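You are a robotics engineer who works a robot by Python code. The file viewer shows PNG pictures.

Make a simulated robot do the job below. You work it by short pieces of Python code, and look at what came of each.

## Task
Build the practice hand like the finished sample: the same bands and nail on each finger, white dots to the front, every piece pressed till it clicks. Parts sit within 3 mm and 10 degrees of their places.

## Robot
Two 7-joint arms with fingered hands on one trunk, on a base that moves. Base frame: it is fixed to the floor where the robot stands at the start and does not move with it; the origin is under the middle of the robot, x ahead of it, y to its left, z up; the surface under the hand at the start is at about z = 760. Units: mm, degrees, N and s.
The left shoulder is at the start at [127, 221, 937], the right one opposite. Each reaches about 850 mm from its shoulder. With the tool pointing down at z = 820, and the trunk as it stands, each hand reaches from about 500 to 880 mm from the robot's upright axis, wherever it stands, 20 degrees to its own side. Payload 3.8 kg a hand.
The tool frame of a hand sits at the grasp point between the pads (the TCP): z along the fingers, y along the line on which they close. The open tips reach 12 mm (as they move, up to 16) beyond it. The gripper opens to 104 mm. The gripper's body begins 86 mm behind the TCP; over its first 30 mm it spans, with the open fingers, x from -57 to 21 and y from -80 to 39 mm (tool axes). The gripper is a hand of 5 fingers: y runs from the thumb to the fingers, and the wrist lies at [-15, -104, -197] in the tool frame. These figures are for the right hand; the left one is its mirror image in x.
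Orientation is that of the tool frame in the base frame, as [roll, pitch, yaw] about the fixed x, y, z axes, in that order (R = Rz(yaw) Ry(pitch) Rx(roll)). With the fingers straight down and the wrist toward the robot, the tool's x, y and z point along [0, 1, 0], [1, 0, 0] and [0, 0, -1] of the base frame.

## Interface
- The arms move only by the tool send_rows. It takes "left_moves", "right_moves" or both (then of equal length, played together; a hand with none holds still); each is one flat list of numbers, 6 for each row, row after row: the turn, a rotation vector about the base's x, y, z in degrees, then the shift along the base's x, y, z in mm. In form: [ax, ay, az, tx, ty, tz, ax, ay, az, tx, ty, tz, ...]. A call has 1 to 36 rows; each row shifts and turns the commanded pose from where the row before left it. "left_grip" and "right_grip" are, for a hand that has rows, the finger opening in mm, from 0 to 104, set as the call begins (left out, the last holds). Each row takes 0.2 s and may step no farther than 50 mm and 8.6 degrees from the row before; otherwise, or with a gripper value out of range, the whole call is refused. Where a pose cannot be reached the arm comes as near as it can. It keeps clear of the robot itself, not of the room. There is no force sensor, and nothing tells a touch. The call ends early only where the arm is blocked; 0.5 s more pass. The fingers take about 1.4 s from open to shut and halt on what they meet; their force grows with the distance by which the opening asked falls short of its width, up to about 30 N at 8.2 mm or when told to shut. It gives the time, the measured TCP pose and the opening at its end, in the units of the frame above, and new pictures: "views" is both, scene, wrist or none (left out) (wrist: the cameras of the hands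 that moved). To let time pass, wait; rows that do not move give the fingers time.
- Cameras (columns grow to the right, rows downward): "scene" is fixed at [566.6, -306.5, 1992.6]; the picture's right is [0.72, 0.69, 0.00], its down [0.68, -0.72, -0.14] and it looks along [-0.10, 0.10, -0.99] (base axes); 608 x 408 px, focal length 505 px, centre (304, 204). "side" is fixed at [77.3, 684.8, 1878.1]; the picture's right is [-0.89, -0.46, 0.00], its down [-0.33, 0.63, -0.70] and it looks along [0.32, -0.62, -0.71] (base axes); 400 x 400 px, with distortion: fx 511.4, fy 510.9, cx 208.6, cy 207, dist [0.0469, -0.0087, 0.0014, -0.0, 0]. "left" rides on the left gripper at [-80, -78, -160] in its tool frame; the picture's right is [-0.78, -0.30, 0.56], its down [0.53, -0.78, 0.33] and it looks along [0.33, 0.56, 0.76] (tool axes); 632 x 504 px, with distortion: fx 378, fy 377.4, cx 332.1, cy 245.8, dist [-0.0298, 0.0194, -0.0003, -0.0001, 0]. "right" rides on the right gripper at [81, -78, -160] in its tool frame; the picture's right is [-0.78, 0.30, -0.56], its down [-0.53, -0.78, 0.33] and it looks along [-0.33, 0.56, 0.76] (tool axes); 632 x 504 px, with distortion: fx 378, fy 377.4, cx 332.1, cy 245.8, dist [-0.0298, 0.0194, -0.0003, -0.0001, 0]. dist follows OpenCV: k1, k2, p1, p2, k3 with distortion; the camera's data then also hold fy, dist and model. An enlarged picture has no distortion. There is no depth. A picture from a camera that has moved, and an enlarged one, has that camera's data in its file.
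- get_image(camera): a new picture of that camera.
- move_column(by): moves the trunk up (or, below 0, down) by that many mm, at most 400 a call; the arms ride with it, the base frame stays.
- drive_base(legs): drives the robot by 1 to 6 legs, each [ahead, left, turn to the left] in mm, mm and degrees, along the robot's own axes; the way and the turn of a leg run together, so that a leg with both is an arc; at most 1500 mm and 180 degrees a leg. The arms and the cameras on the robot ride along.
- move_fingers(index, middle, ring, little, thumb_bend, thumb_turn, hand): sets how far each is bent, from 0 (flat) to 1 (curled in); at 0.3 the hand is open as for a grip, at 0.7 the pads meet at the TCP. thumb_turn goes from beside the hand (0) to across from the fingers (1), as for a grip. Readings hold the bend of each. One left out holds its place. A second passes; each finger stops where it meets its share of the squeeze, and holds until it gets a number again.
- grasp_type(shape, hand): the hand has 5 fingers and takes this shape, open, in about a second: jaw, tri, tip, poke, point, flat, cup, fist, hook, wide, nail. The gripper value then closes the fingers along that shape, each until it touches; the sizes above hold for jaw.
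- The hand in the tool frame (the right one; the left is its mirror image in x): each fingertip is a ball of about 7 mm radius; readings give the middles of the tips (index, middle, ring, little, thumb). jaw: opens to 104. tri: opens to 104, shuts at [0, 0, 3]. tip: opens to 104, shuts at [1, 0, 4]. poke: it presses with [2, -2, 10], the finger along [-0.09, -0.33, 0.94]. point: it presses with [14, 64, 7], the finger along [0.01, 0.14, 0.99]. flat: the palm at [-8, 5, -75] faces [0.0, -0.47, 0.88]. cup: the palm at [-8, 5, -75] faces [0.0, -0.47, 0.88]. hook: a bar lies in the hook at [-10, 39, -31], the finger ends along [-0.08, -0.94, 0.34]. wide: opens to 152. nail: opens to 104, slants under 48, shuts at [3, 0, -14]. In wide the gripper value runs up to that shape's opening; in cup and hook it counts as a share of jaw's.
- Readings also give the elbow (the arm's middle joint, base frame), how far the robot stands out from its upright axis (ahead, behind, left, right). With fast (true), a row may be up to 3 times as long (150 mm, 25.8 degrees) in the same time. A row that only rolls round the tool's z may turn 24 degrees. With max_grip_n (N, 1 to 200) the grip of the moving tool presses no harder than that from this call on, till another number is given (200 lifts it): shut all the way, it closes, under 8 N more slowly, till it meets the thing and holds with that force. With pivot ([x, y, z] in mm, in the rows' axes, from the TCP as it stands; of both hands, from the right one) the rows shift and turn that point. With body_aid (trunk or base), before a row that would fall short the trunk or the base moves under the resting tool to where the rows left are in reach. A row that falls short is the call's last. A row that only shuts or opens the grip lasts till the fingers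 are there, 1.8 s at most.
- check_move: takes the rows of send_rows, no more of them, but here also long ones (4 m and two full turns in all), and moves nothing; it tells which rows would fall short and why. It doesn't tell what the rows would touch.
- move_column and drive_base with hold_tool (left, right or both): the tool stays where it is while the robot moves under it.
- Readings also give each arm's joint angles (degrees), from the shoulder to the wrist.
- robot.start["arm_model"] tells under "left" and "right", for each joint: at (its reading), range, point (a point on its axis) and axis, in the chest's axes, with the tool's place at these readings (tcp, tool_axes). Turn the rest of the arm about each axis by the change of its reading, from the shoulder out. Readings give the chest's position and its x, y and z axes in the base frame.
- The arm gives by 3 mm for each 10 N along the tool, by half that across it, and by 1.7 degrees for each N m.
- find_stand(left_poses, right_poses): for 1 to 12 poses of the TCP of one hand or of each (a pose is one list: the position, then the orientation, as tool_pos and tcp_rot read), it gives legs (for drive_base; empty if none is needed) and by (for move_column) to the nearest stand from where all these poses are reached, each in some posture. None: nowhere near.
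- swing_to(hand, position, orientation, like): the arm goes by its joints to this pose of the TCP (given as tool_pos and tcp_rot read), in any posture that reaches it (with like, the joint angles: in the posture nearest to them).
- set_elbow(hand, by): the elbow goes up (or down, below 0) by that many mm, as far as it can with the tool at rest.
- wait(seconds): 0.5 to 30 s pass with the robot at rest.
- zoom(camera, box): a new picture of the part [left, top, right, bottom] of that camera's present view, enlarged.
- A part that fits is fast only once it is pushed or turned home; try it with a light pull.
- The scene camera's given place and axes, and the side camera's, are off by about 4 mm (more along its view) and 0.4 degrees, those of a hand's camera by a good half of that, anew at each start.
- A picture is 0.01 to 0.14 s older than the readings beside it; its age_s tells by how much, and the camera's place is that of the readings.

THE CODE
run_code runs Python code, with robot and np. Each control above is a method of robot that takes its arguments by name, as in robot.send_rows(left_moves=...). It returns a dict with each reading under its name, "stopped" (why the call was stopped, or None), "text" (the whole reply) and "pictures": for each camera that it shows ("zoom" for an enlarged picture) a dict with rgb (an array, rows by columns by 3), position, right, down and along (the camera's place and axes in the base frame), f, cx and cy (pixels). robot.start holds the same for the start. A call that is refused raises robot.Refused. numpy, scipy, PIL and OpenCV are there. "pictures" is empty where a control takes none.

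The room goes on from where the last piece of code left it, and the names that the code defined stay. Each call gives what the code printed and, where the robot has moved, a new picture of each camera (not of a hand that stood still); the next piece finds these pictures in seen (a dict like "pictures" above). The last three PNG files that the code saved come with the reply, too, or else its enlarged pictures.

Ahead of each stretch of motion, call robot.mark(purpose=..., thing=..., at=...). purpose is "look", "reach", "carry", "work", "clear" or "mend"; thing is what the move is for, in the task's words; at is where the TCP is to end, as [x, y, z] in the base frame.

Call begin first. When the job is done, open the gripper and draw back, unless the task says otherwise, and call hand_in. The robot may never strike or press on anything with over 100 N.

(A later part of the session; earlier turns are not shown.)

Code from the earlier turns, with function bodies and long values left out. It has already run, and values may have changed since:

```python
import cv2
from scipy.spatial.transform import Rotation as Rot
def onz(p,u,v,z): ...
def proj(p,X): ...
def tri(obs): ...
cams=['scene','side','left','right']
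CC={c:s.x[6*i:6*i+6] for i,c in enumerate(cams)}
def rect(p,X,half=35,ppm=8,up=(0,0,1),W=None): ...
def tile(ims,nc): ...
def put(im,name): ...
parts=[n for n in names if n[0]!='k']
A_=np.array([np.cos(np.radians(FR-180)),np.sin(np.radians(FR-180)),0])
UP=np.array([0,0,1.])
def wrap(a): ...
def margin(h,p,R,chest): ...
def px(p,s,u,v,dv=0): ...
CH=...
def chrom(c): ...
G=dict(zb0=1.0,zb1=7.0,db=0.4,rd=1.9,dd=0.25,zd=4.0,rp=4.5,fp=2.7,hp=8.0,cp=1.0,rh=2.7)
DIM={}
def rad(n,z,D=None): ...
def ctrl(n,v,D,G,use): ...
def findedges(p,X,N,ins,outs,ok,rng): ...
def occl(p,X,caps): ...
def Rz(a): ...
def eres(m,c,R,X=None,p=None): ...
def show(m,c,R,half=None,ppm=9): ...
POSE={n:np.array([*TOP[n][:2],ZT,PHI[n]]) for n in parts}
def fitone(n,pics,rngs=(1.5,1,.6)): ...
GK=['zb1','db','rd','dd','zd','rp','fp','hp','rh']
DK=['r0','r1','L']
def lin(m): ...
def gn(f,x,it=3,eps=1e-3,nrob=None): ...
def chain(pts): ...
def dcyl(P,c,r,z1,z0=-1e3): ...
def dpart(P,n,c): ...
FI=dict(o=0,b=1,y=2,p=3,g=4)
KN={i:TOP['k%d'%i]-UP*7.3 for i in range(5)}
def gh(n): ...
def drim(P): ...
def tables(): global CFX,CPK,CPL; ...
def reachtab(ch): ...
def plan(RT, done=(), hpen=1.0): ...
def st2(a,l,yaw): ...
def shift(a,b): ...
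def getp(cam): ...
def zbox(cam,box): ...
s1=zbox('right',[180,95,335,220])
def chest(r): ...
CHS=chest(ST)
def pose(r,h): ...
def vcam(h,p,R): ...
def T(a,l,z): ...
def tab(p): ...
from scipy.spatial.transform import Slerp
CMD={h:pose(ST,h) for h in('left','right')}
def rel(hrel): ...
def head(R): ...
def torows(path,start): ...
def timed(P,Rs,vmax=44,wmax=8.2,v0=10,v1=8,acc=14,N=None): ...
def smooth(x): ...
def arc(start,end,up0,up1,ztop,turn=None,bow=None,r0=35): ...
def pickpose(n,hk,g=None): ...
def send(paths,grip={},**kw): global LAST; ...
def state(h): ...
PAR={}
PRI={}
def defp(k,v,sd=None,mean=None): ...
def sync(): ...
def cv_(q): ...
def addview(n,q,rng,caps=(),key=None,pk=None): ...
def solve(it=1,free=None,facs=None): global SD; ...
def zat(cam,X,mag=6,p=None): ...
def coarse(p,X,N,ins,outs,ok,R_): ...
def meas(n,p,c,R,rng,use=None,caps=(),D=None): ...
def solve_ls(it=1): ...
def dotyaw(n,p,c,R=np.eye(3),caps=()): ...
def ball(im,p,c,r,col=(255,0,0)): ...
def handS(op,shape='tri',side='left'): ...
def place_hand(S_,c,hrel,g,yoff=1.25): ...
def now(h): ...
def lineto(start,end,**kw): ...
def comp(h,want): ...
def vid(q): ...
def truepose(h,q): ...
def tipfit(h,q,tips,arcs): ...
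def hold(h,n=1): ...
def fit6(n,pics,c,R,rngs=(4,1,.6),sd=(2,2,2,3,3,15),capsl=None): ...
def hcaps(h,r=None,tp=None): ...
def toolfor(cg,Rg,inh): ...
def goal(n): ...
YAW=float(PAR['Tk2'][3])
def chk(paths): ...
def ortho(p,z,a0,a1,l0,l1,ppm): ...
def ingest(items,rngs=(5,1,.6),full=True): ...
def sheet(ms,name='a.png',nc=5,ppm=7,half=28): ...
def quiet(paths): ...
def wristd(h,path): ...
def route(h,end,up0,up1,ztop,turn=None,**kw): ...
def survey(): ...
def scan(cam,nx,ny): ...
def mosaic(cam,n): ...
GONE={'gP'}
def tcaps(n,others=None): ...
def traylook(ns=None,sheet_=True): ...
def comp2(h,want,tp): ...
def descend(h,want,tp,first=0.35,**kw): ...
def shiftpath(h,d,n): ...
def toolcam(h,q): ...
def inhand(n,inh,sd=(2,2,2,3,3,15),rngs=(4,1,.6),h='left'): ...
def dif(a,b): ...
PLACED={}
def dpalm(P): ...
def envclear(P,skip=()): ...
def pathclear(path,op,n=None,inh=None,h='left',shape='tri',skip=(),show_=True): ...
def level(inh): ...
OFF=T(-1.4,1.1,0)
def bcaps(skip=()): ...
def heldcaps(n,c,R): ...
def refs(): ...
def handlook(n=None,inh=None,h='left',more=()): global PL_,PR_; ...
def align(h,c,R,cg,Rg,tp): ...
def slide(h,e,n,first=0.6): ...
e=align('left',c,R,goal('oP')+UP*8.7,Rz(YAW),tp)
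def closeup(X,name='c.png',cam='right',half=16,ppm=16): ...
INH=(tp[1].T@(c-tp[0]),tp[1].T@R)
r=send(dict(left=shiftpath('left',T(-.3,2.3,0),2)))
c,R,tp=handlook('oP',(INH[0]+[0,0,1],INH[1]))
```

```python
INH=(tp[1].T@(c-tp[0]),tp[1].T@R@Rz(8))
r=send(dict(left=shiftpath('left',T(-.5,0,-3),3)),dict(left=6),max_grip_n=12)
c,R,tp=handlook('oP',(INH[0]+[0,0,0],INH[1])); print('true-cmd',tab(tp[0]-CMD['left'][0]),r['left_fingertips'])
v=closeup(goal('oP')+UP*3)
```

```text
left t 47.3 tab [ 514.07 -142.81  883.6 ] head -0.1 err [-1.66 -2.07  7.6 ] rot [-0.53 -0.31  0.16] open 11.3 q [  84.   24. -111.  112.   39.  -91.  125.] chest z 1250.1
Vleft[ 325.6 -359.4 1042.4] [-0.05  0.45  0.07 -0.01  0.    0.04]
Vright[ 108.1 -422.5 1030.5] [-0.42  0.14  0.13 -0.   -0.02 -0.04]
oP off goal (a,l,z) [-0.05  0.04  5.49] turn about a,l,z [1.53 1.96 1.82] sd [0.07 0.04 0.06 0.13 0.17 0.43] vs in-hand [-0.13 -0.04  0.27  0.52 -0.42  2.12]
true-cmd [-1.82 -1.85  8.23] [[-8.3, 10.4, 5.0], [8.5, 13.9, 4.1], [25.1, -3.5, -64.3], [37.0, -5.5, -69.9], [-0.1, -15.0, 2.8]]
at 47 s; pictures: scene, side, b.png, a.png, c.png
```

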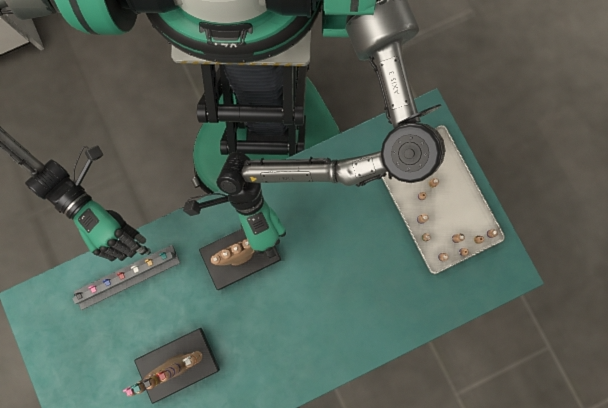

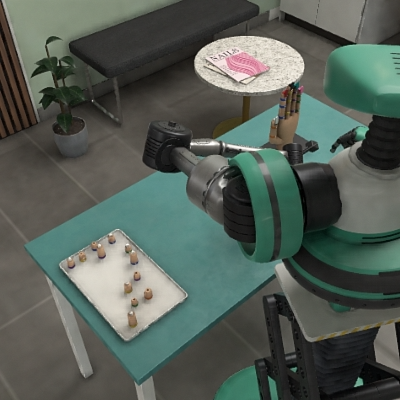

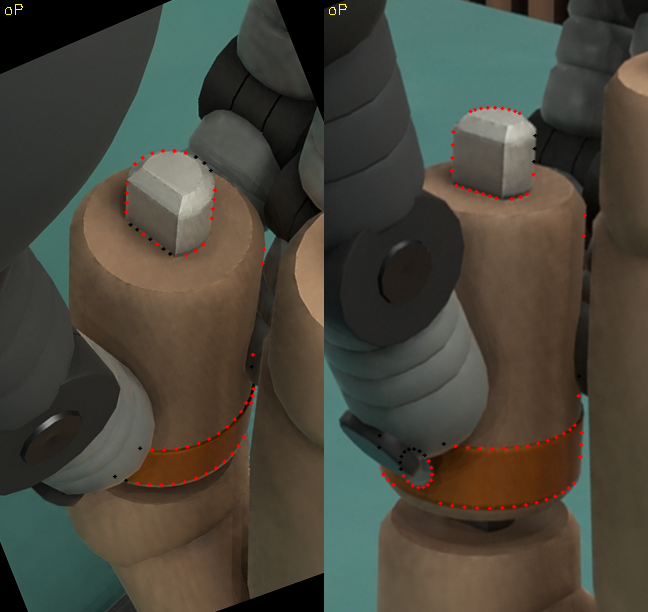

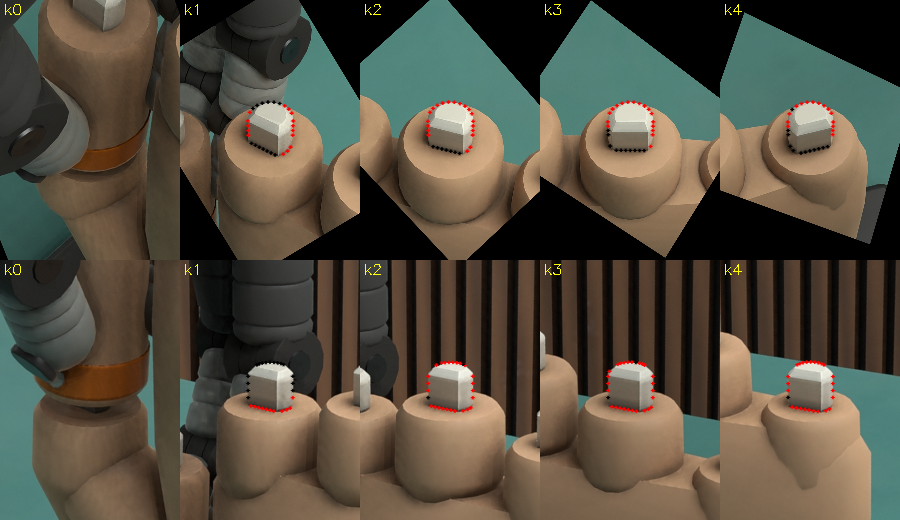

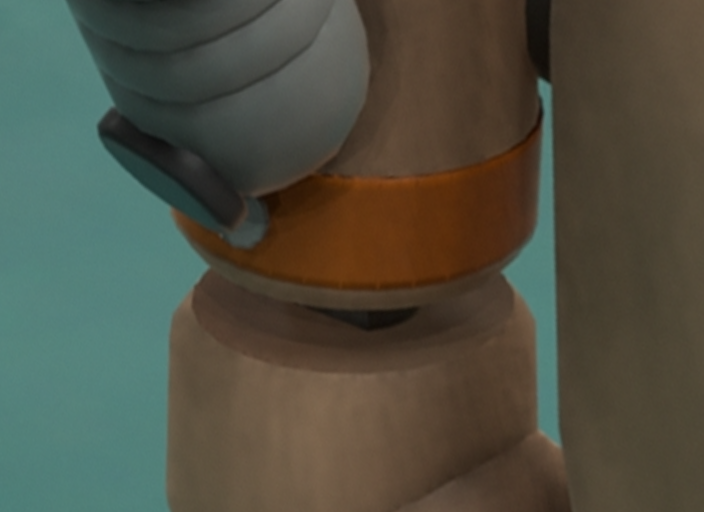

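```python
INH=(tp[1].T@(c-tp[0]),tp[1].T@R)
r=send(dict(left=[(CMD['left'][0]+T(*d),CMD['left'][1]) for d in((-.4,-1.2,0),(-.4,-1.2,-1.5),(-.4,-1.2,-3))]),dict(left=2.5),max_grip_n=18)
c,R,tp=handlook('oP',(INH[0]+[0,0,0],INH[1])); print('true-cmd',tab(tp[0]-CMD['left'][0]),r['left_fingertips'])
v=closeup(goal('oP')+UP*3)
```

```text
left t 48.1 tab [ 514.72 -143.42  883.4 ] head -0.1 err [-0.6  -1.48 10.4 ] rot [-0.43 -0.41  0.16] open 11.3 q [  83.   24. -111.  111.   39.  -91.  125.] chest z 1250.1
Vright[ 107.9 -422.2 1030.6] [-0.34  0.11  0.08 -0.   -0.02 -0.03]
Vleft[ 325.1 -360.2 1041.2] [ 0.13  0.27  0.31 -0.03 -0.01 -0.03]
oP off goal (a,l,z) [-0.13 -0.01  4.87] turn about a,l,z [2.86 1.18 1.24] sd [0.08 0.05 0.06 0.12 0.17 0.47] vs in-hand [ 0.11 -0.82  0.69 -1.28  0.79 -0.62]
true-cmd [-1.4  -1.52  9.91] [[-9.4, 9.0, 4.9], [8.5, 13.9, 4.1], [25.1, -3.5, -64.3], [37.0, -5.5, -69.9], [-0.1, -15.0, 2.8]]
at 48 s; pictures: scene, side, b.png, a.png, c.png
```

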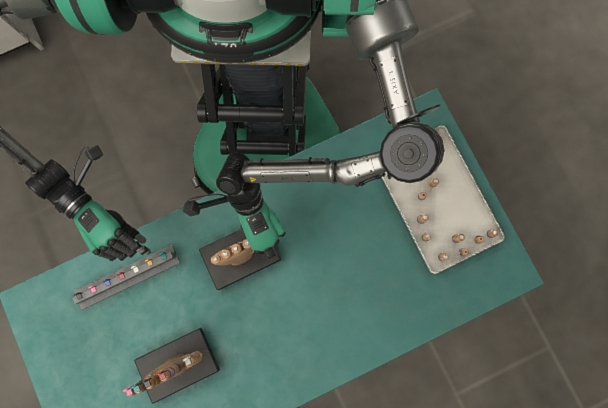

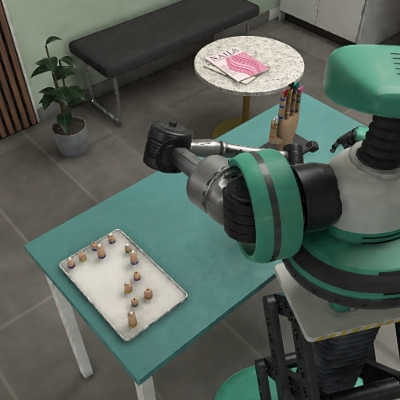

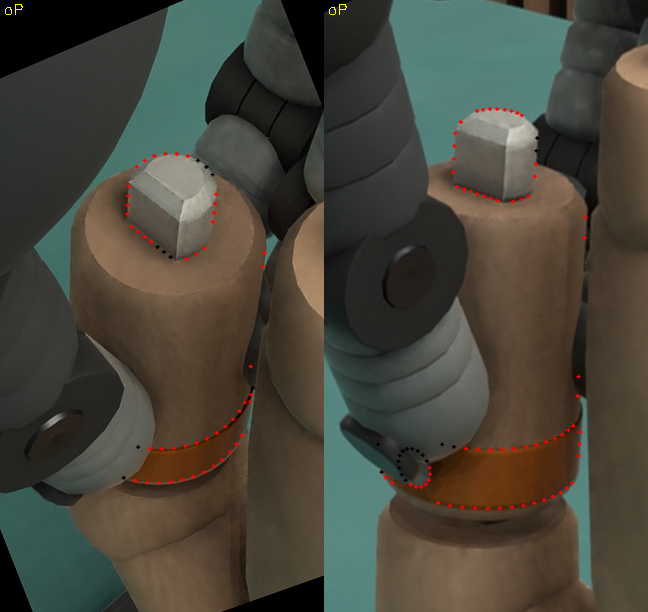

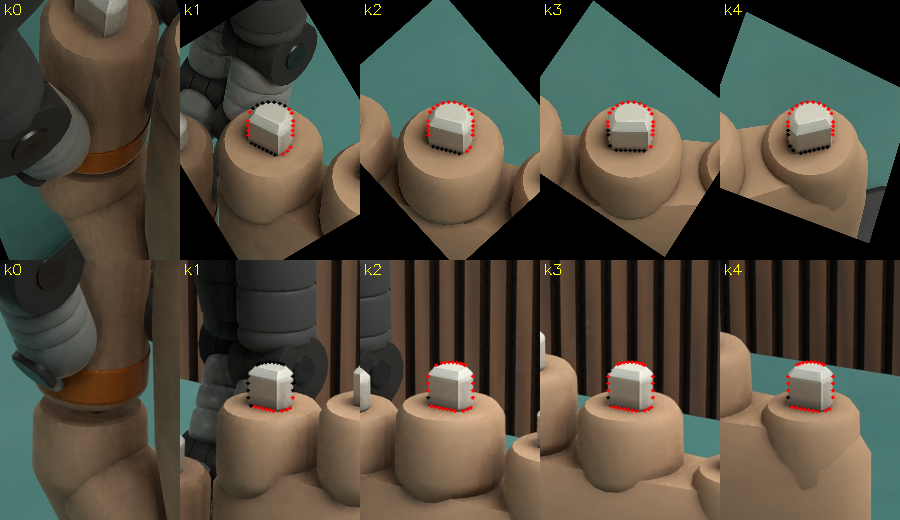

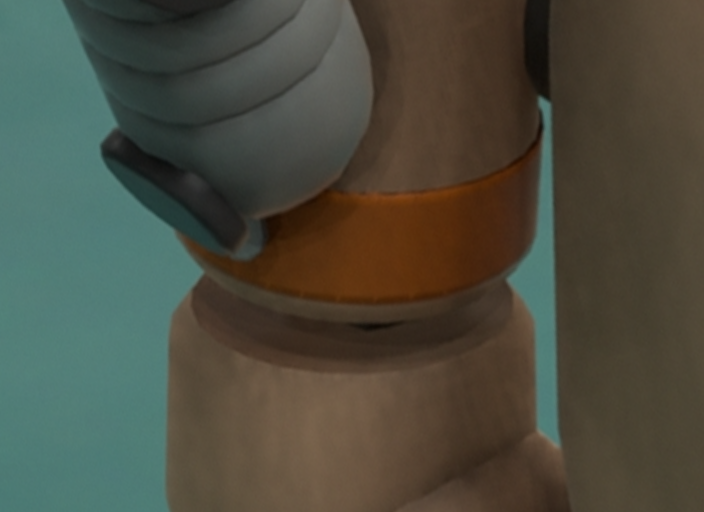

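```python
robot.mark(purpose='mend',thing='orange base piece (let go to press it from the top)',at=[float(x) for x in goal('oP')+UP*55+22*A_])
r=send(dict(left=shiftpath('left',T(0,0,8),2)),dict(left=9.5),max_grip_n=6)
c,R,tp=handlook('oP',(tp[1].T@(c-tp[0]),tp[1].T@R)); print('true-cmd',tab(tp[0]-CMD['left'][0]))
v1=closeup(goal('oP')+UP*3,None)
THUMB=lambda op: np.array([0.1,-(op/2+7.2),2.7])
def thumbover(X,R,op=28,gap=4): return X+UP*(6.6+gap)-R@THUMB(op),R
top=c+R@UP*(DIM['oP']['L']+8)
hv=thumbover(top,rel(0)); off=tp[0]-CMD['left'][0]; off[2]=min(off[2],1.5); hv=(hv[0]-off,hv[1]); print(tab(hv[0]),tab(CMD['left'][0]))
s=CMD['left']; up=hv[0][2]-s[0][2]
path=[s,(s[0]+T(0,1,3),s[1]),(s[0]+T(0,1.5,14),s[1]),(s[0]+T(1,1.5,up-3),hv[1]),((s[0]+T(0,1.5,up+3)+hv[0]+UP*3)/2,hv[1]),(hv[0]+UP,hv[1]),hv]
r=send(dict(left=path),dict(left=28)); print(r['left_fingertips'])
v2=closeup(goal('oP')+UP*3,None); put(tile([v1['rgb'],v2['rgb']],2),'c.png')
v=closeup(goal('oP')+UP*30,'b.png',half=36,ppm=11)
```

```text
left t 49.0 tab [ 514.17 -143.09  882.5 ] head -0.1 err [-1.16 -1.15  1.5 ] rot [-0.13 -0.21  0.16] open 11.6 q [  84.   24. -110.  112.   39.  -91.  125.] chest z 1249.6
Vleft[ 325.9 -359.9 1041.7] [ 0.36 -0.07 -0.36 -0.01  0.01 -0.01]
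Vright[ 108.3 -423.2 1031.4] [-0.6   0.58  0.58 -0.04 -0.01  0.01]
oP off goal (a,l,z) [-0.02  0.1   4.66] turn about a,l,z [1.62 1.08 0.89] sd [0.07 0.04 0.06 0.12 0.16 0.45] vs in-hand [-0.27  0.69 -1.21  1.47  0.28 -0.37]
true-cmd [-1.5  -0.85  2.96]
[ 537.42 -140.4   916.89] [ 515.33 -141.94  881.  ]
left t 51.6 tab [ 536.32 -139.75  917.  ] head -0.1 err [-1.11  0.65  0.11] rot [ 0.1 -0.  -0.1] open 28.5 q [  87.   28. -107.  112.   44.  -91.  119.] chest z 1249.6
[[-8.8, 21.4, 4.6], [8.8, 21.3, 3.6], [25.6, -7.2, -54.2], [35.9, -7.9, -62.3], [0.1, -22.3, 2.3]]
at 52 s; pictures: scene, left, side, a.png, c.png, b.png
```

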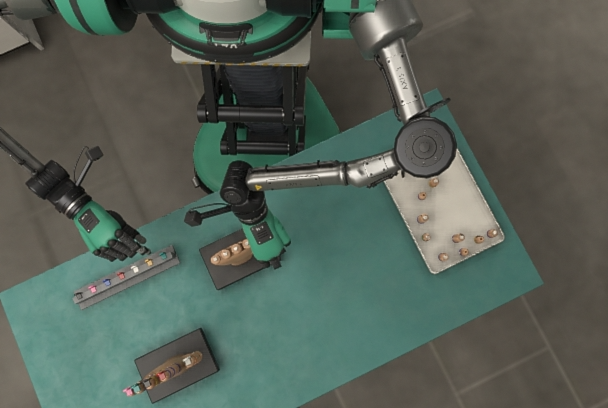

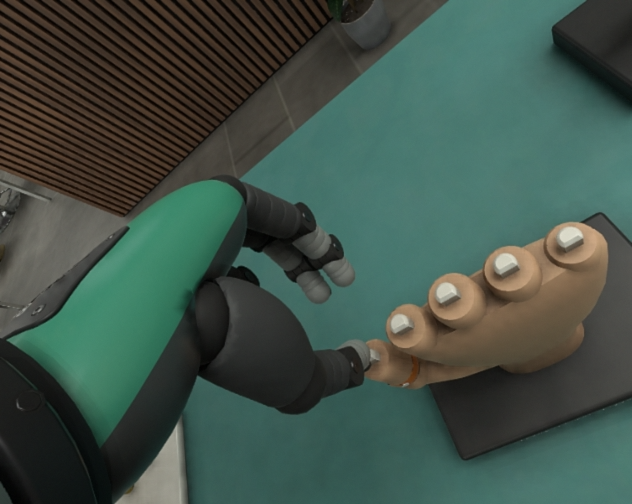

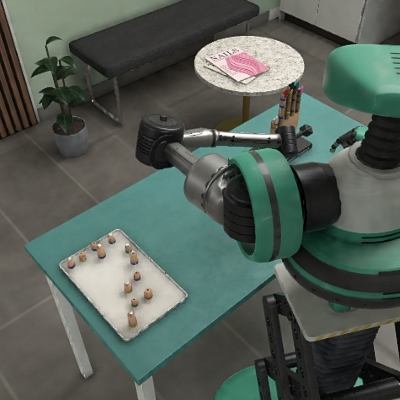

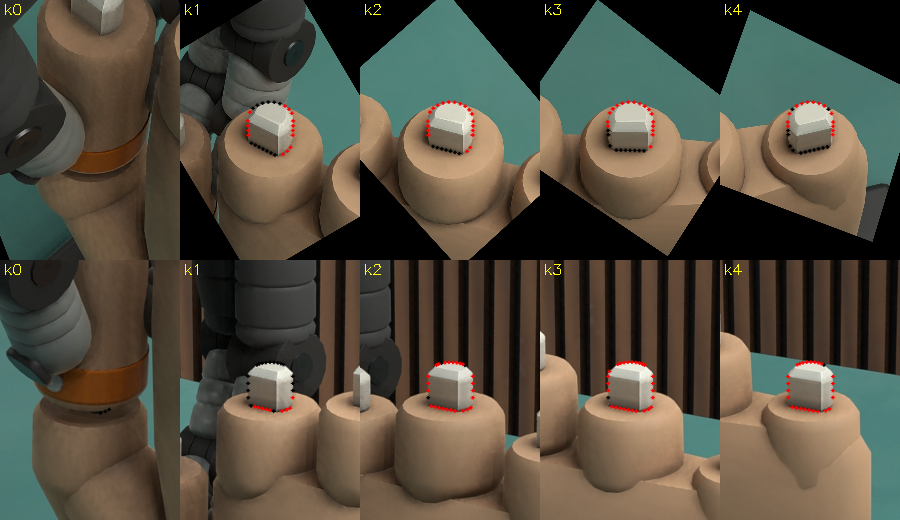

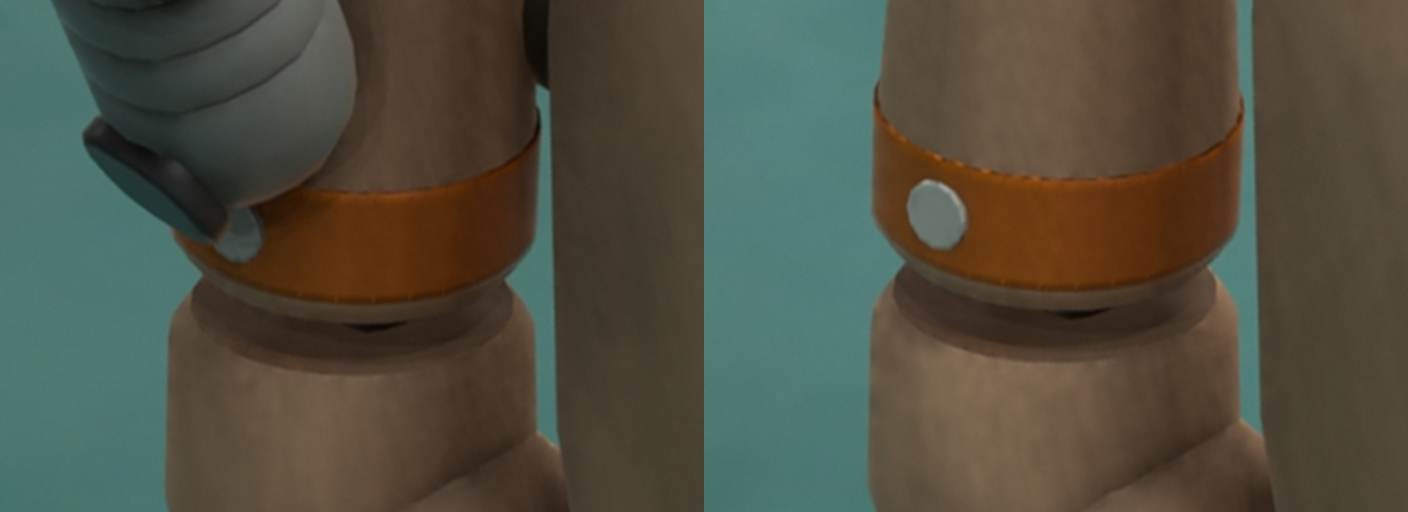

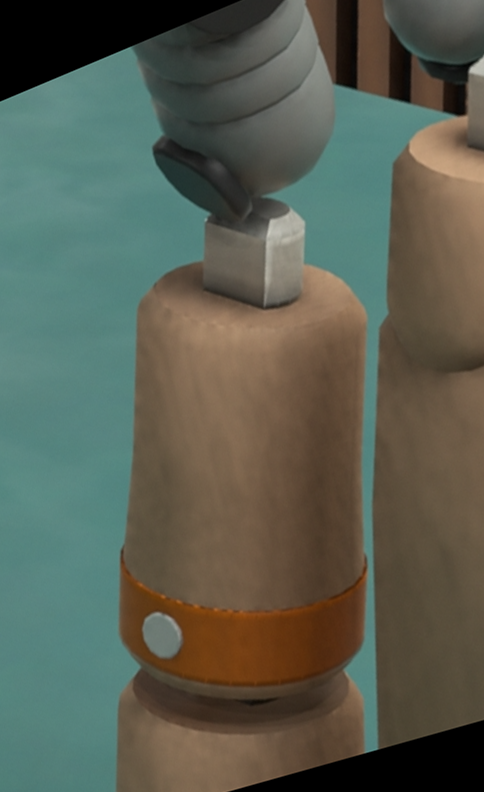

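```python
robot.mark(purpose='work',thing='orange base piece (press till it clicks)',at=[float(x) for x in CMD['left'][0]-UP*8])
r=send(dict(left=shiftpath('left',T(0,0,-11),4))); print(r['left_fingertips'])
def seat(n,c=None,R=None,name='b.png',sd=(1,1,3,2,2,4)):
    """pose of a piece on the hand from the waiting right camera (and the left one where it sees)"""
    pr=getp('right'); hc=hcaps('left',tp=now('left'))
    it=[(k,zat('right',POSE[k][:3]+UP*(DIM[k]['L']*.5+3),p=pr,mag=5.5),hc+bcaps((k,'k%d'%FI[k[0]]) if k[0]!='k' else (k,))) for k in refs() if k!=n and k!='k%d'%FI[n[0]] and k[0]!=n[0]]
    ingest(it,rngs=(4,1,.6),full=False)
    g=goal(n); c=g+UP*2 if c is None else c; R=Rz(YAW) if R is None else R
    q=zat('right',c+UP*DIM[n]['L']*.5,p=pr,mag=5); c,R,x,s,ms=fit6(n,[cv_(q)],np.r_[g[:2],c[2]],R,(4,1,.6),(.15,.15,3,2,2,4),hc+bcaps())
    print(n,'off goal',tab(c-g),'turn',tab(np.degrees(Rot.from_matrix(R@Rz(YAW).T).as_rotvec())))
    put(tile([show(ms[0],c,R,30,9),closeup(g+UP*3,None)['rgb']],2),name); return c,R
c,R=seat('oP')
```

```text
left t 52.9 tab [ 536.99 -141.52  913.  ] head 0.0 err [-0.43 -1.12  7.11] rot [-0.1 -0.1  0. ] open 27.8 q [  87.   28. -107.  112.   44.  -90.  119.] chest z 1250.6
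[[-8.8, 21.4, 4.6], [8.8, 21.3, 3.6], [25.6, -7.2, -54.2], [35.9, -7.9, -62.3], [0.6, -18.4, 2.2]]
Vright[ 107.9 -421.6 1031.9] [-0.53  0.56  0.74 -0.04 -0.    0.  ]
oP off goal [0.03 0.04 1.51] turn [ 1.72 -1.04 -0.77]
at 54 s; pictures: scene, left, side, b.png
```

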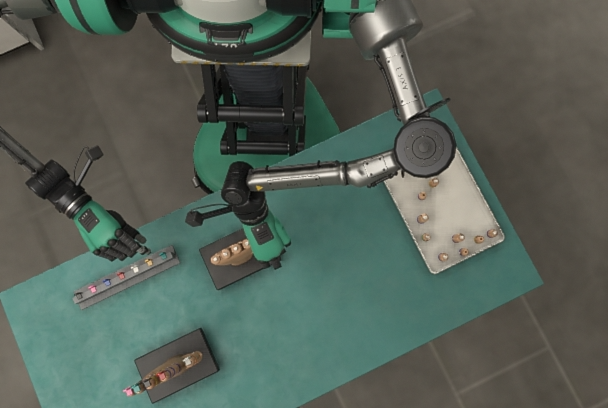

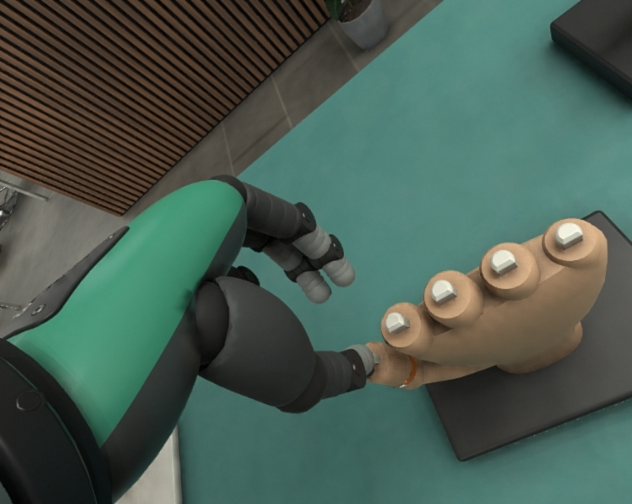

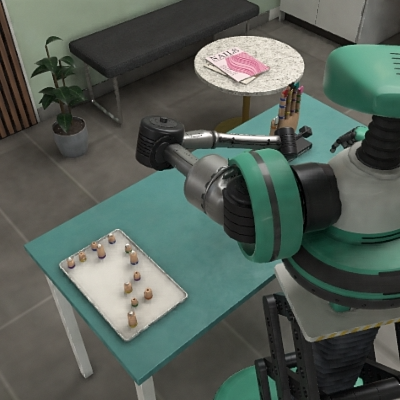

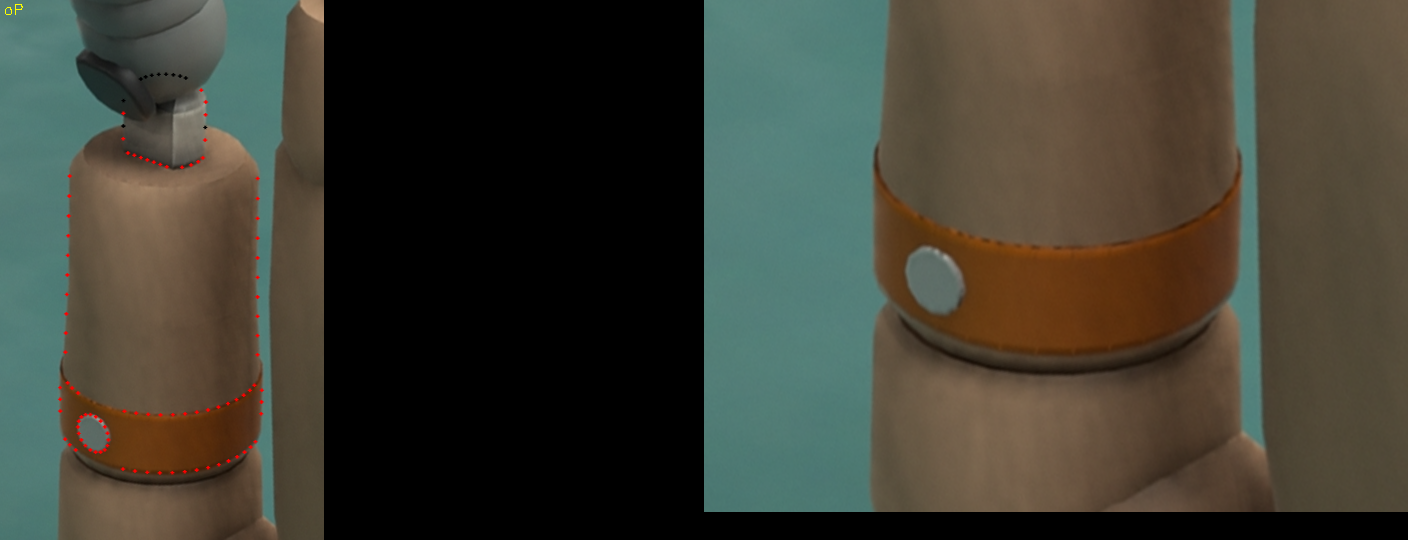

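```python
sdS=zbox('side',[255,75,322,142]); scS=zbox('scene',[112,340,213,408])
X,e=tri([px(cv_(s1),1.8,137,601),(cv_(sdS),*proj(cv_(sdS),onz(cv_(s1),137/1.8,601/1.8,862)))]); 
dot0=onz(cv_(s1),137/1.8,601/1.8,KN[0][2]+5.5); SOFF=dot0+11.5*A_-KN[0]; SOFF[2]=0; print(tab(SOFF))
rows=[];ims=[]
for n in parts:
    c0=goal(n)+SOFF+UP*(1+'PMT'.index(n[1])*1.0)
    cs,Rs_,x,s,ms=fit6(n,[cv_(s1),cv_(sdS)],c0,Rz(YAW),(3,1,.6),(2,2,3,.2,.2,3))
    rows.append((n,cs)); ims.append(show(ms[0],cs,Rs_,26,5))
SP=dict(rows)
for f in 'obypg':
    ns=[f+k for k in 'PMT' if f+k in DIM]; print(f,'base',(SP[ns[0]][2]-KN[FI[f]][2]).round(2),[round(SP[b][2]-SP[a][2]-DIM[a]['L'],2) for a,b in zip(ns[:-1],ns[1:])],[tab(SP[a]-goal(a))[:2] for a in ns])
put(tile(ims,7),'a.png')
v=rect(cv_(s1),SP['oP']+UP*3,16,16,W=22); v2=rect(cv_(s1),SP['oT']+UP*3,16,16,W=22); put(tile([v['rgb'],v2['rgb']],2),'b.png')
```

```text
[ 169.77 -240.29    0.  ]
o base 2.74 [np.float64(0.76)] [array([ 168.8, -239.7]), array([ 168.97, -239.88])]
b base 2.2 [np.float64(1.18), np.float64(1.28)] [array([ 168.8 , -239.74]), array([ 168.75, -239.76]), array([ 168.59, -239.74])]
y base 2.4 [np.float64(1.36), np.float64(1.42)] [array([ 168.69, -239.71]), array([ 168.51, -239.63]), array([ 168.25, -239.51])]
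p base 2.3 [np.float64(1.18), np.float64(1.11)] [array([ 168.71, -239.62]), array([ 168.53, -239.54]), array([ 168.57, -239.66])]
g base 2.11 [np.float64(1.38), np.float64(1.62)] [array([ 168.99, -239.66]), array([ 168.82, -239.58]), array([ 168.57, -239.52])]
at 54 s; pictures: a.png, b.png
```

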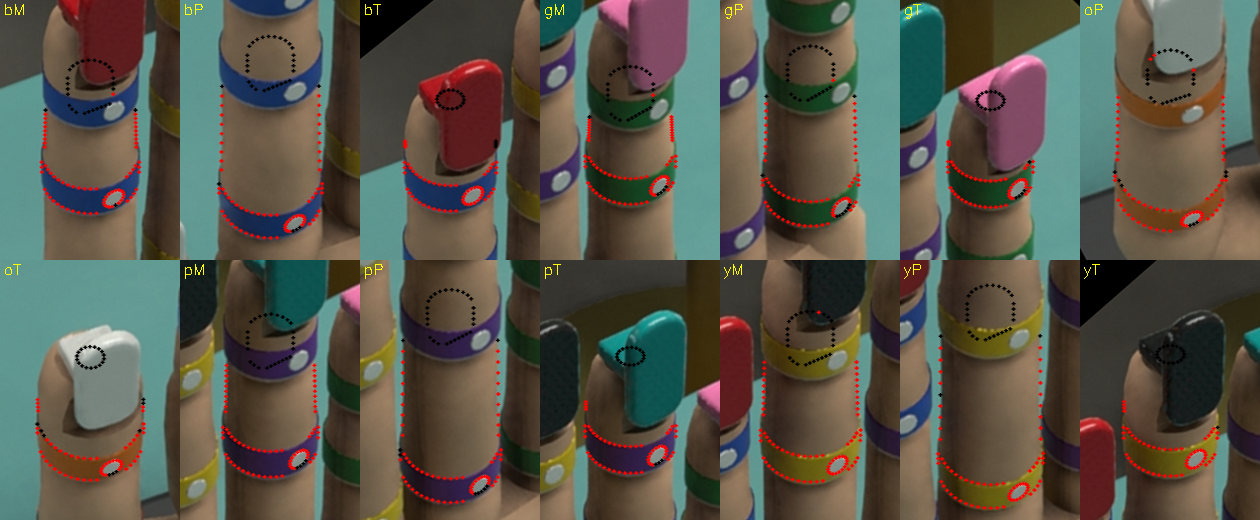

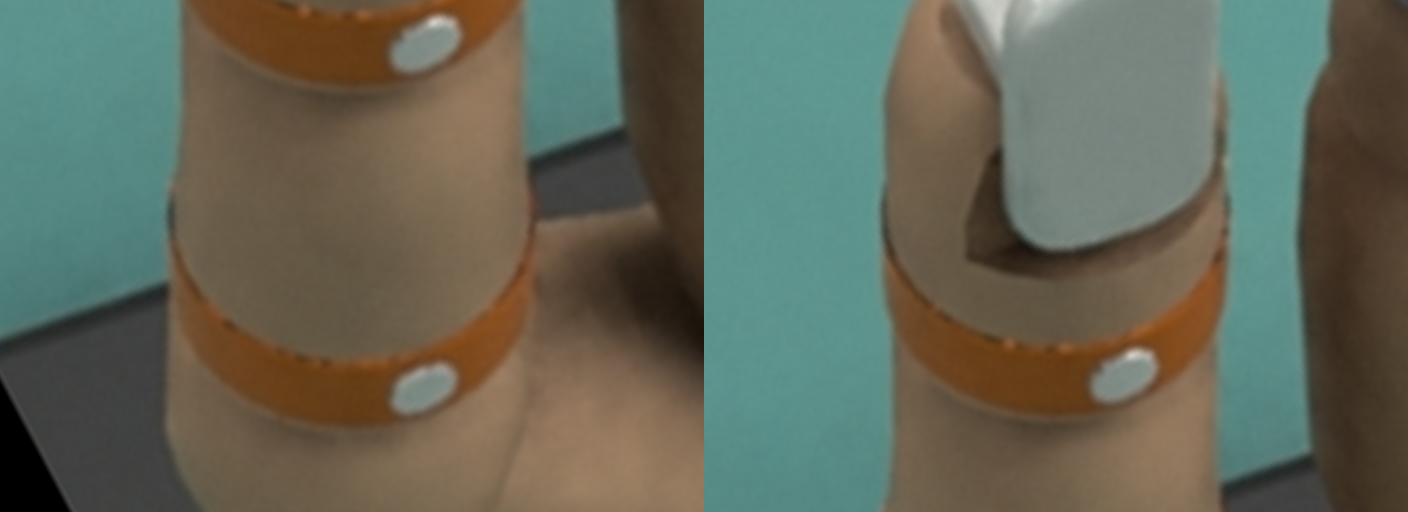

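```python
SEAT=1.25
def goal(n):
    z=SEAT
    for k in 'PMT':
        if n[0]+k==n: return KN[FI[n[0]]]+UP*z
        if n[0]+k in DIM: z+=DIM[n[0]+k]['L']+SEAT
TRAYPOSE={}
def placed(n):
    PLACED[n]=True; GONE.add(n); TRAYPOSE[n]=POSE[n].copy()
    PAR['B'+n]=np.r_[goal(n),YAW]; PRI['B'+n]=(PAR['B'+n].copy(),np.array([2,2,2,5.])); KEY[n]='B'+n; sync()
KEY={}
def sync():
    for c in cams: CC[c]=PAR[c]
    for k,v in zip(GK,PAR['G']): G[k]=v
    for n in DIM:
        DIM[n]=dict(zip(DK,PAR['D'+n])); POSE[n]=PAR[KEY.get(n,'T'+n)]
    for i in range(5): KN[i]=PAR['Tk%d'%i][:3]
_add=addview
def addview(n,q,rng,caps=(),key=None,pk=None): return _add(n,q,rng,caps,key,pk or KEY.get(n))
placed('oP')
# clearance of the orange tip's grip by heading, with the grip 11.5 mm up
def gh(n): return dict(P=DIM[n]['L']-15,M=max(DIM[n]['L']-13,11.5),T=10.5)[n[1]]
def width(n): R_=rad(n,gh(n)) if n[1]!='T' else DIM[n]['r0']; R_+=6.4; return R_+np.sqrt(R_**2-8.7**2)-14
def options(n,hps,op=None):
    dl=wrap(YAW-POSE[n][3]); op=op or width(n)+11; S_=handS(op)
    for hp in hps:
        P,p,R=place_hand(S_,POSE[n],hp-dl,gh(n),0); P2,p2,R2=place_hand(handS(width(n)+7),goal(n),hp,gh(n),0); P3,_,_=place_hand(handS(width(n)),goal(n),hp,gh(n),0)
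        sk=tuple(k for k in parts if k[0]==n[0])
        print(n,'place',hp,'pick',wrap(hp-dl).round(),'clear pick %.1f %s'%envclear(P,(n,)),'| place %.1f %s'%min(envclear(P2,sk),envclear(P3,sk)),'| reach',margin('left',p,R,CHS).max().round(),margin('left',p2,R2,CHS).max().round())
print(width('oT')); options('oT',range(-30,70,10))
```

```text
17.334238916180357
oT place -30 pick -174.0 clear pick 12.0 yM | place -1.4 palm | reach 39.0 23.0
oT place -20 pick -164.0 clear pick 9.0 yM | place 0.5 palm | reach 43.0 24.0
oT place -10 pick -154.0 clear pick 7.6 yM | place 3.0 palm | reach 47.0 27.0
oT place 0 pick -144.0 clear pick 7.9 yM | place 5.8 palm | reach 50.0 27.0
oT place 10 pick -134.0 clear pick 9.5 gT | place 8.7 palm | reach 49.0 25.0
oT place 20 pick -124.0 clear pick 4.7 gT | place 7.9 palm | reach 39.0 22.0
oT place 30 pick -114.0 clear pick 0.4 gT | place 5.4 palm | reach 45.0 23.0
oT place 40 pick -104.0 clear pick -2.7 gT | place 2.5 palm | reach 43.0 22.0
oT place 50 pick -94.0 clear pick -3.6 gT | place -1.3 palm | reach 41.0 23.0
oT place 60 pick -84.0 clear pick -2.2 gT | place -5.7 palm | reach 38.0 21.0
at 54 s; pictures: none, as the robot has not moved
```

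```python
def approach(n,hk,h0=32,ztop=None,turn=None,op=None,up0=22):
    _,p,R=place_hand(np.zeros((1,4)),POSE[n],hk,gh(n),0); hov=(p+UP*h0-OFF,R)
    turn=hk-head(CMD['left'][1]) if turn is None else turn
    path=route('left',hov,up0,12,ztop or max(CMD['left'][0][2]+up0,880),turn=turn); op=op or width(n)+11
    pathclear(path[1:] if False else path,op,skip=(n,))
    robot.mark(purpose='reach',thing=NAME(n),at=[float(x) for x in p])
    return path,op,(p,R)
def NAME(n): return dict(o='orange',b='blue',y='yellow',p='purple',g='green')[n[0]]+dict(P=' base piece',M=' middle piece',T=' tip piece')[n[1]]
path,op,want=approach('oT',-134)
r=send(dict(left=path),dict(left=op),max_grip_n=6)
c,R=seat('oP')
pl=traylook(); print('true-cmd',tab(truepose('left',pl)[0]-CMD['left'][0]), POSE['oT'])
```

```text
route bow 60 rows 20 wrist 311.0 445.0
hand clearance 0.4 to oP at row 0 of 20; 
left t 58.2 tab [510.29 264.66 810.6 ] head -133.7 err [-2.39  0.98 -0.14] rot [0.06 0.35 0.3 ] open 27.3 q [  89.   93. -128.  100.  124.  -61. -122.] chest z 1249.4
Vright[ 109.4 -421.7 1031.3] [ 0.42  0.82  0.43 -0.04  0.02  0.01]
oP off goal [-0.   -0.   -0.06] turn [ 0.54 -0.21 -0.24]
Vleft[606.9 172.4 971.8] [ 1.17  0.68  0.78  0.   -0.01  0.  ]
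true-cmd [-1.8   0.56  0.47] [571.79  66.77 765.09  15.02]
at 58 s; pictures: scene, left, side, b.png, a.png
```

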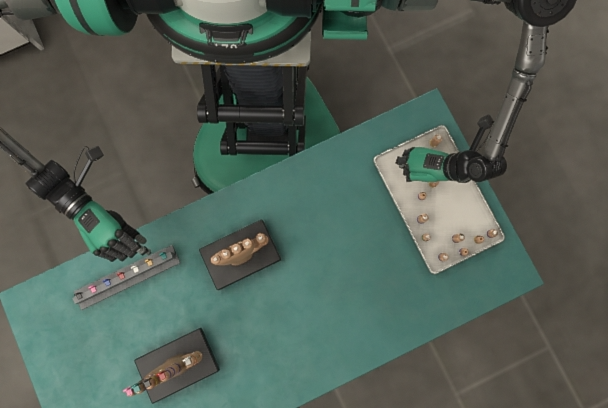

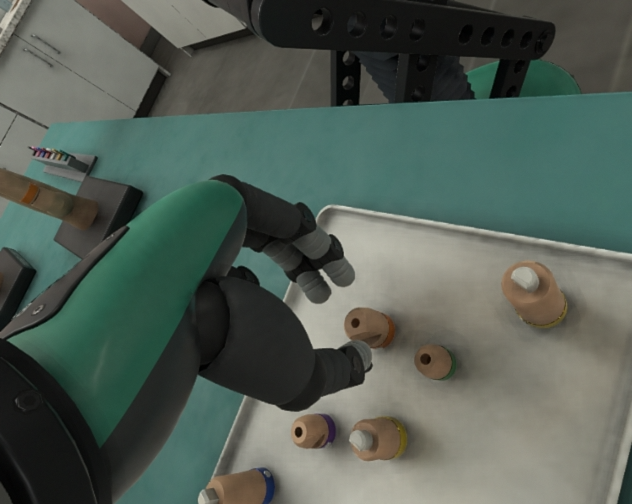

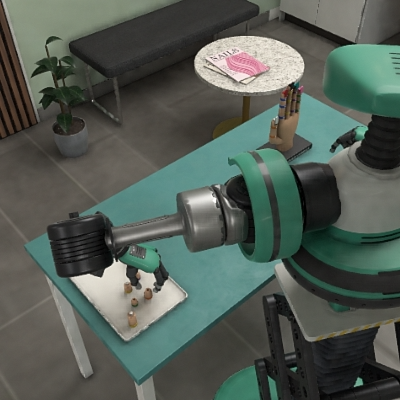

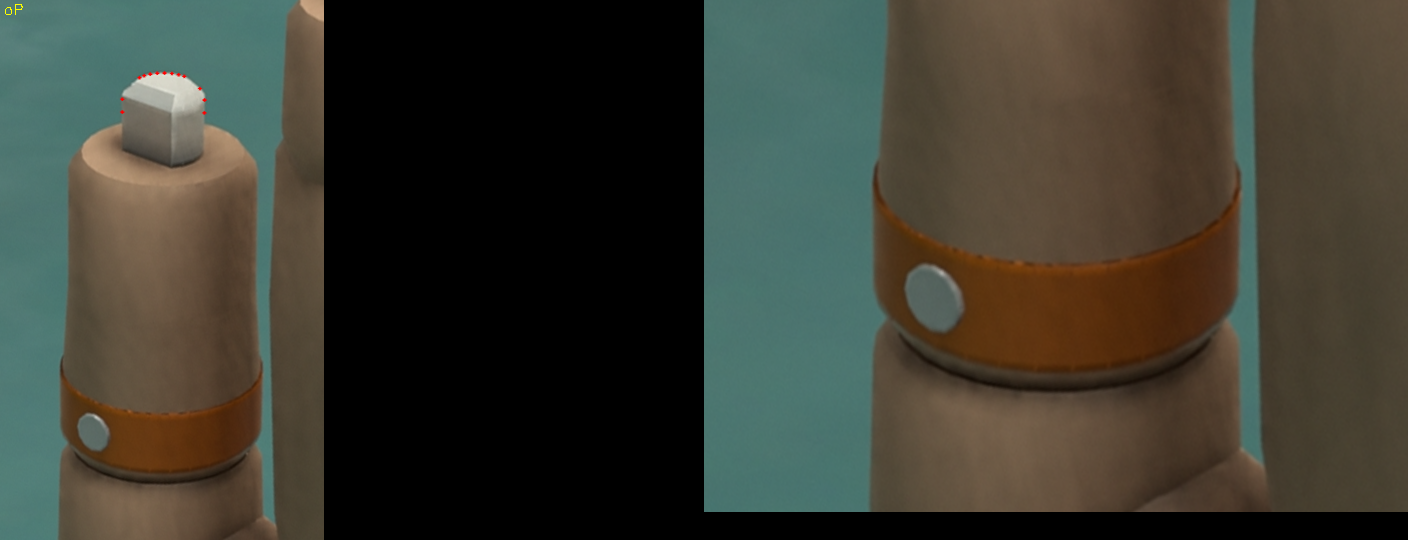

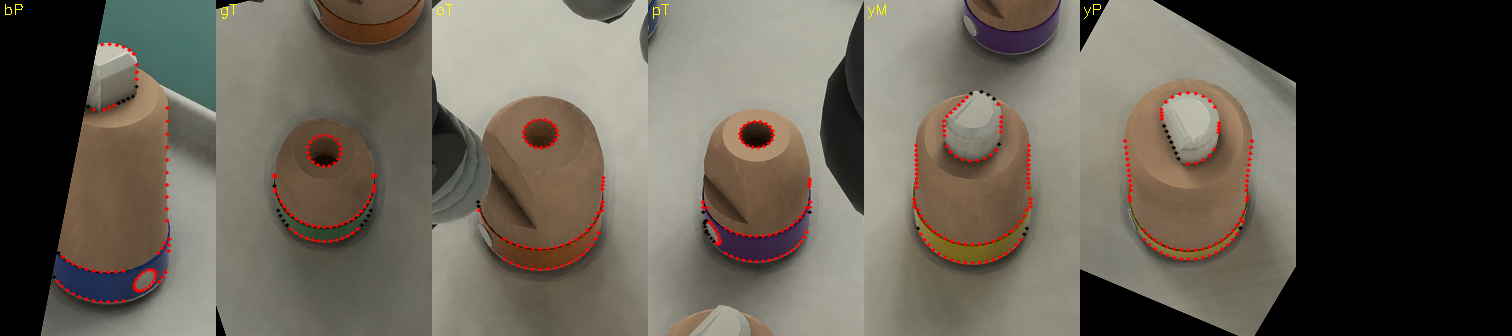

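```python
ims=[zbox('left',b)['rgb'][:] for b in([0,0,210,168],[210,0,420,168],[420,0,630,168],[0,100,210,268])]
put(cv2.resize(tile(ims,2),None,fx=1.2,fy=1.2),'a.png')
```

```text
at 58 s; pictures: a.png
```

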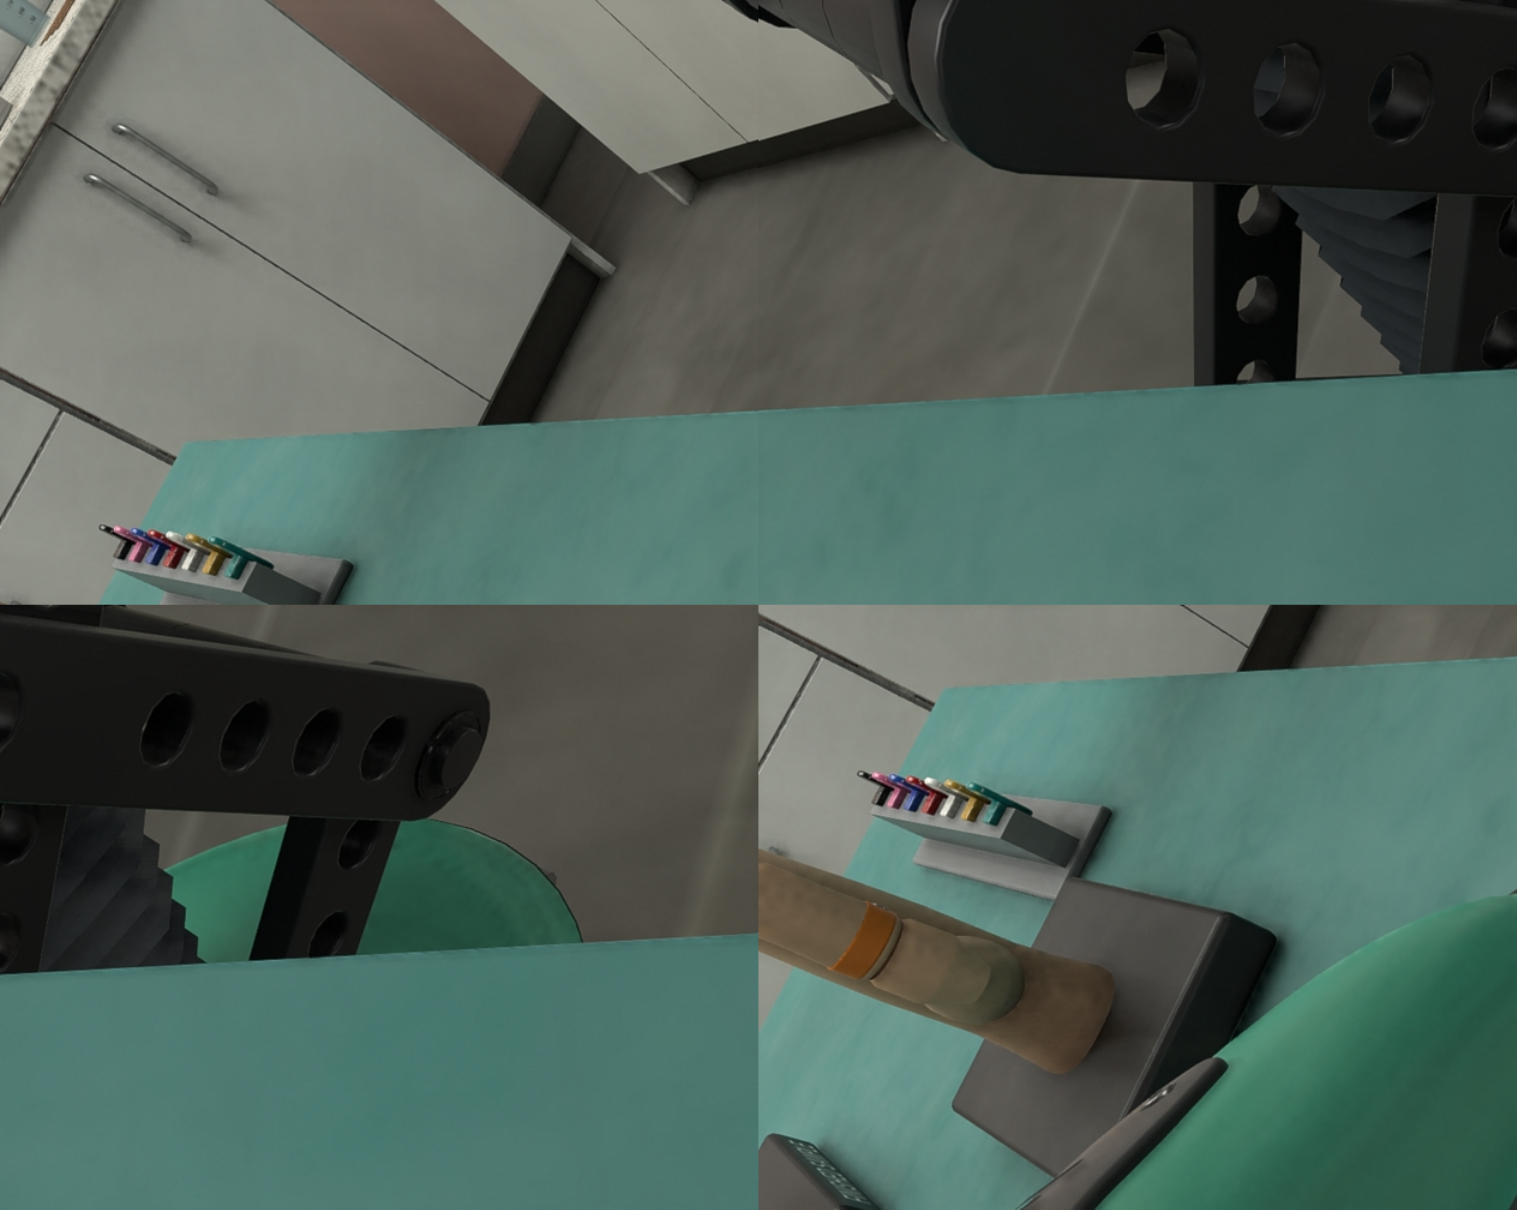

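```python
def grab(n,hk,pl,dw=8,force=6):
    _,p,R=place_hand(np.zeros((1,4)),POSE[n],hk,gh(n),-0.3); want=(p-R@[0.0,0,0]+UP*0,R)
    path=descend('left',want,truepose('left',pl),v0=8,v1=4,acc=6)
    r=send(dict(left=path))
    i0=(R.T@(POSE[n][:3]-want[0]),R.T@Rz(POSE[n][3])); i1,im1=inhand(n,i0,sd=(2,2,.3,.1,.1,.5))
    if np.hypot(i1[0][0],i1[0][1]+.3)>1.6: put(im1,'a.png'); print('off centre: not closing'); return i1
    r=send(dict(left=hold('left')),dict(left=max(0.5,width(n)-dw)),max_grip_n=force); GONE.add(n)
    i2,im2=inhand(n,i1,sd=(2,2,.3,2,2,2)); put(tile([im1,im2],2),'a.png'); return i2
INH=grab('oT',-134,pl)
```

```text
left t 59.2 tab [511.4  266.26 779.5 ] head -134.1 err [-1.39  2.38  1.08] rot [-0.14  0.12  0.17] open 27.3 q [  85.   88. -131.   95.  130.  -56. -128.] chest z 1249.4
oT in hand: base [-0.19 -0.67 14.04] axis [-0. -0. -1.] change [ 0.32  0.35 -0.24 -0.01  0.05  0.19] sd [0.09 0.12 0.23 0.09 0.09 0.45] tips [[-8.8, 21.4, 4.6], [8.8, 21.3, 3.6], [0.1, -22.7, 2.6]]
left t 60.3 tab [511.31 266.22 779.8 ] head -134.1 err [-1.48  2.35  1.38] rot [-0.14 -0.02  0.17] open 11.7 q [  85.   88. -131.   96.  130.  -56. -128.] chest z 1249.5
oT in hand: base [ 0.16  0.63 14.02] axis [-0.   -0.01 -1.  ] change [-1.23 -0.57  0.02 -0.19  0.63  0.02] sd [0.13 0.13 0.29 0.22 0.23 1.99] tips [[-9.3, 13.0, 4.7], [9.5, 14.0, 3.3], [0.3, -14.6, 2.6]]
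at 60 s; pictures: scene, left, side, a.png
```

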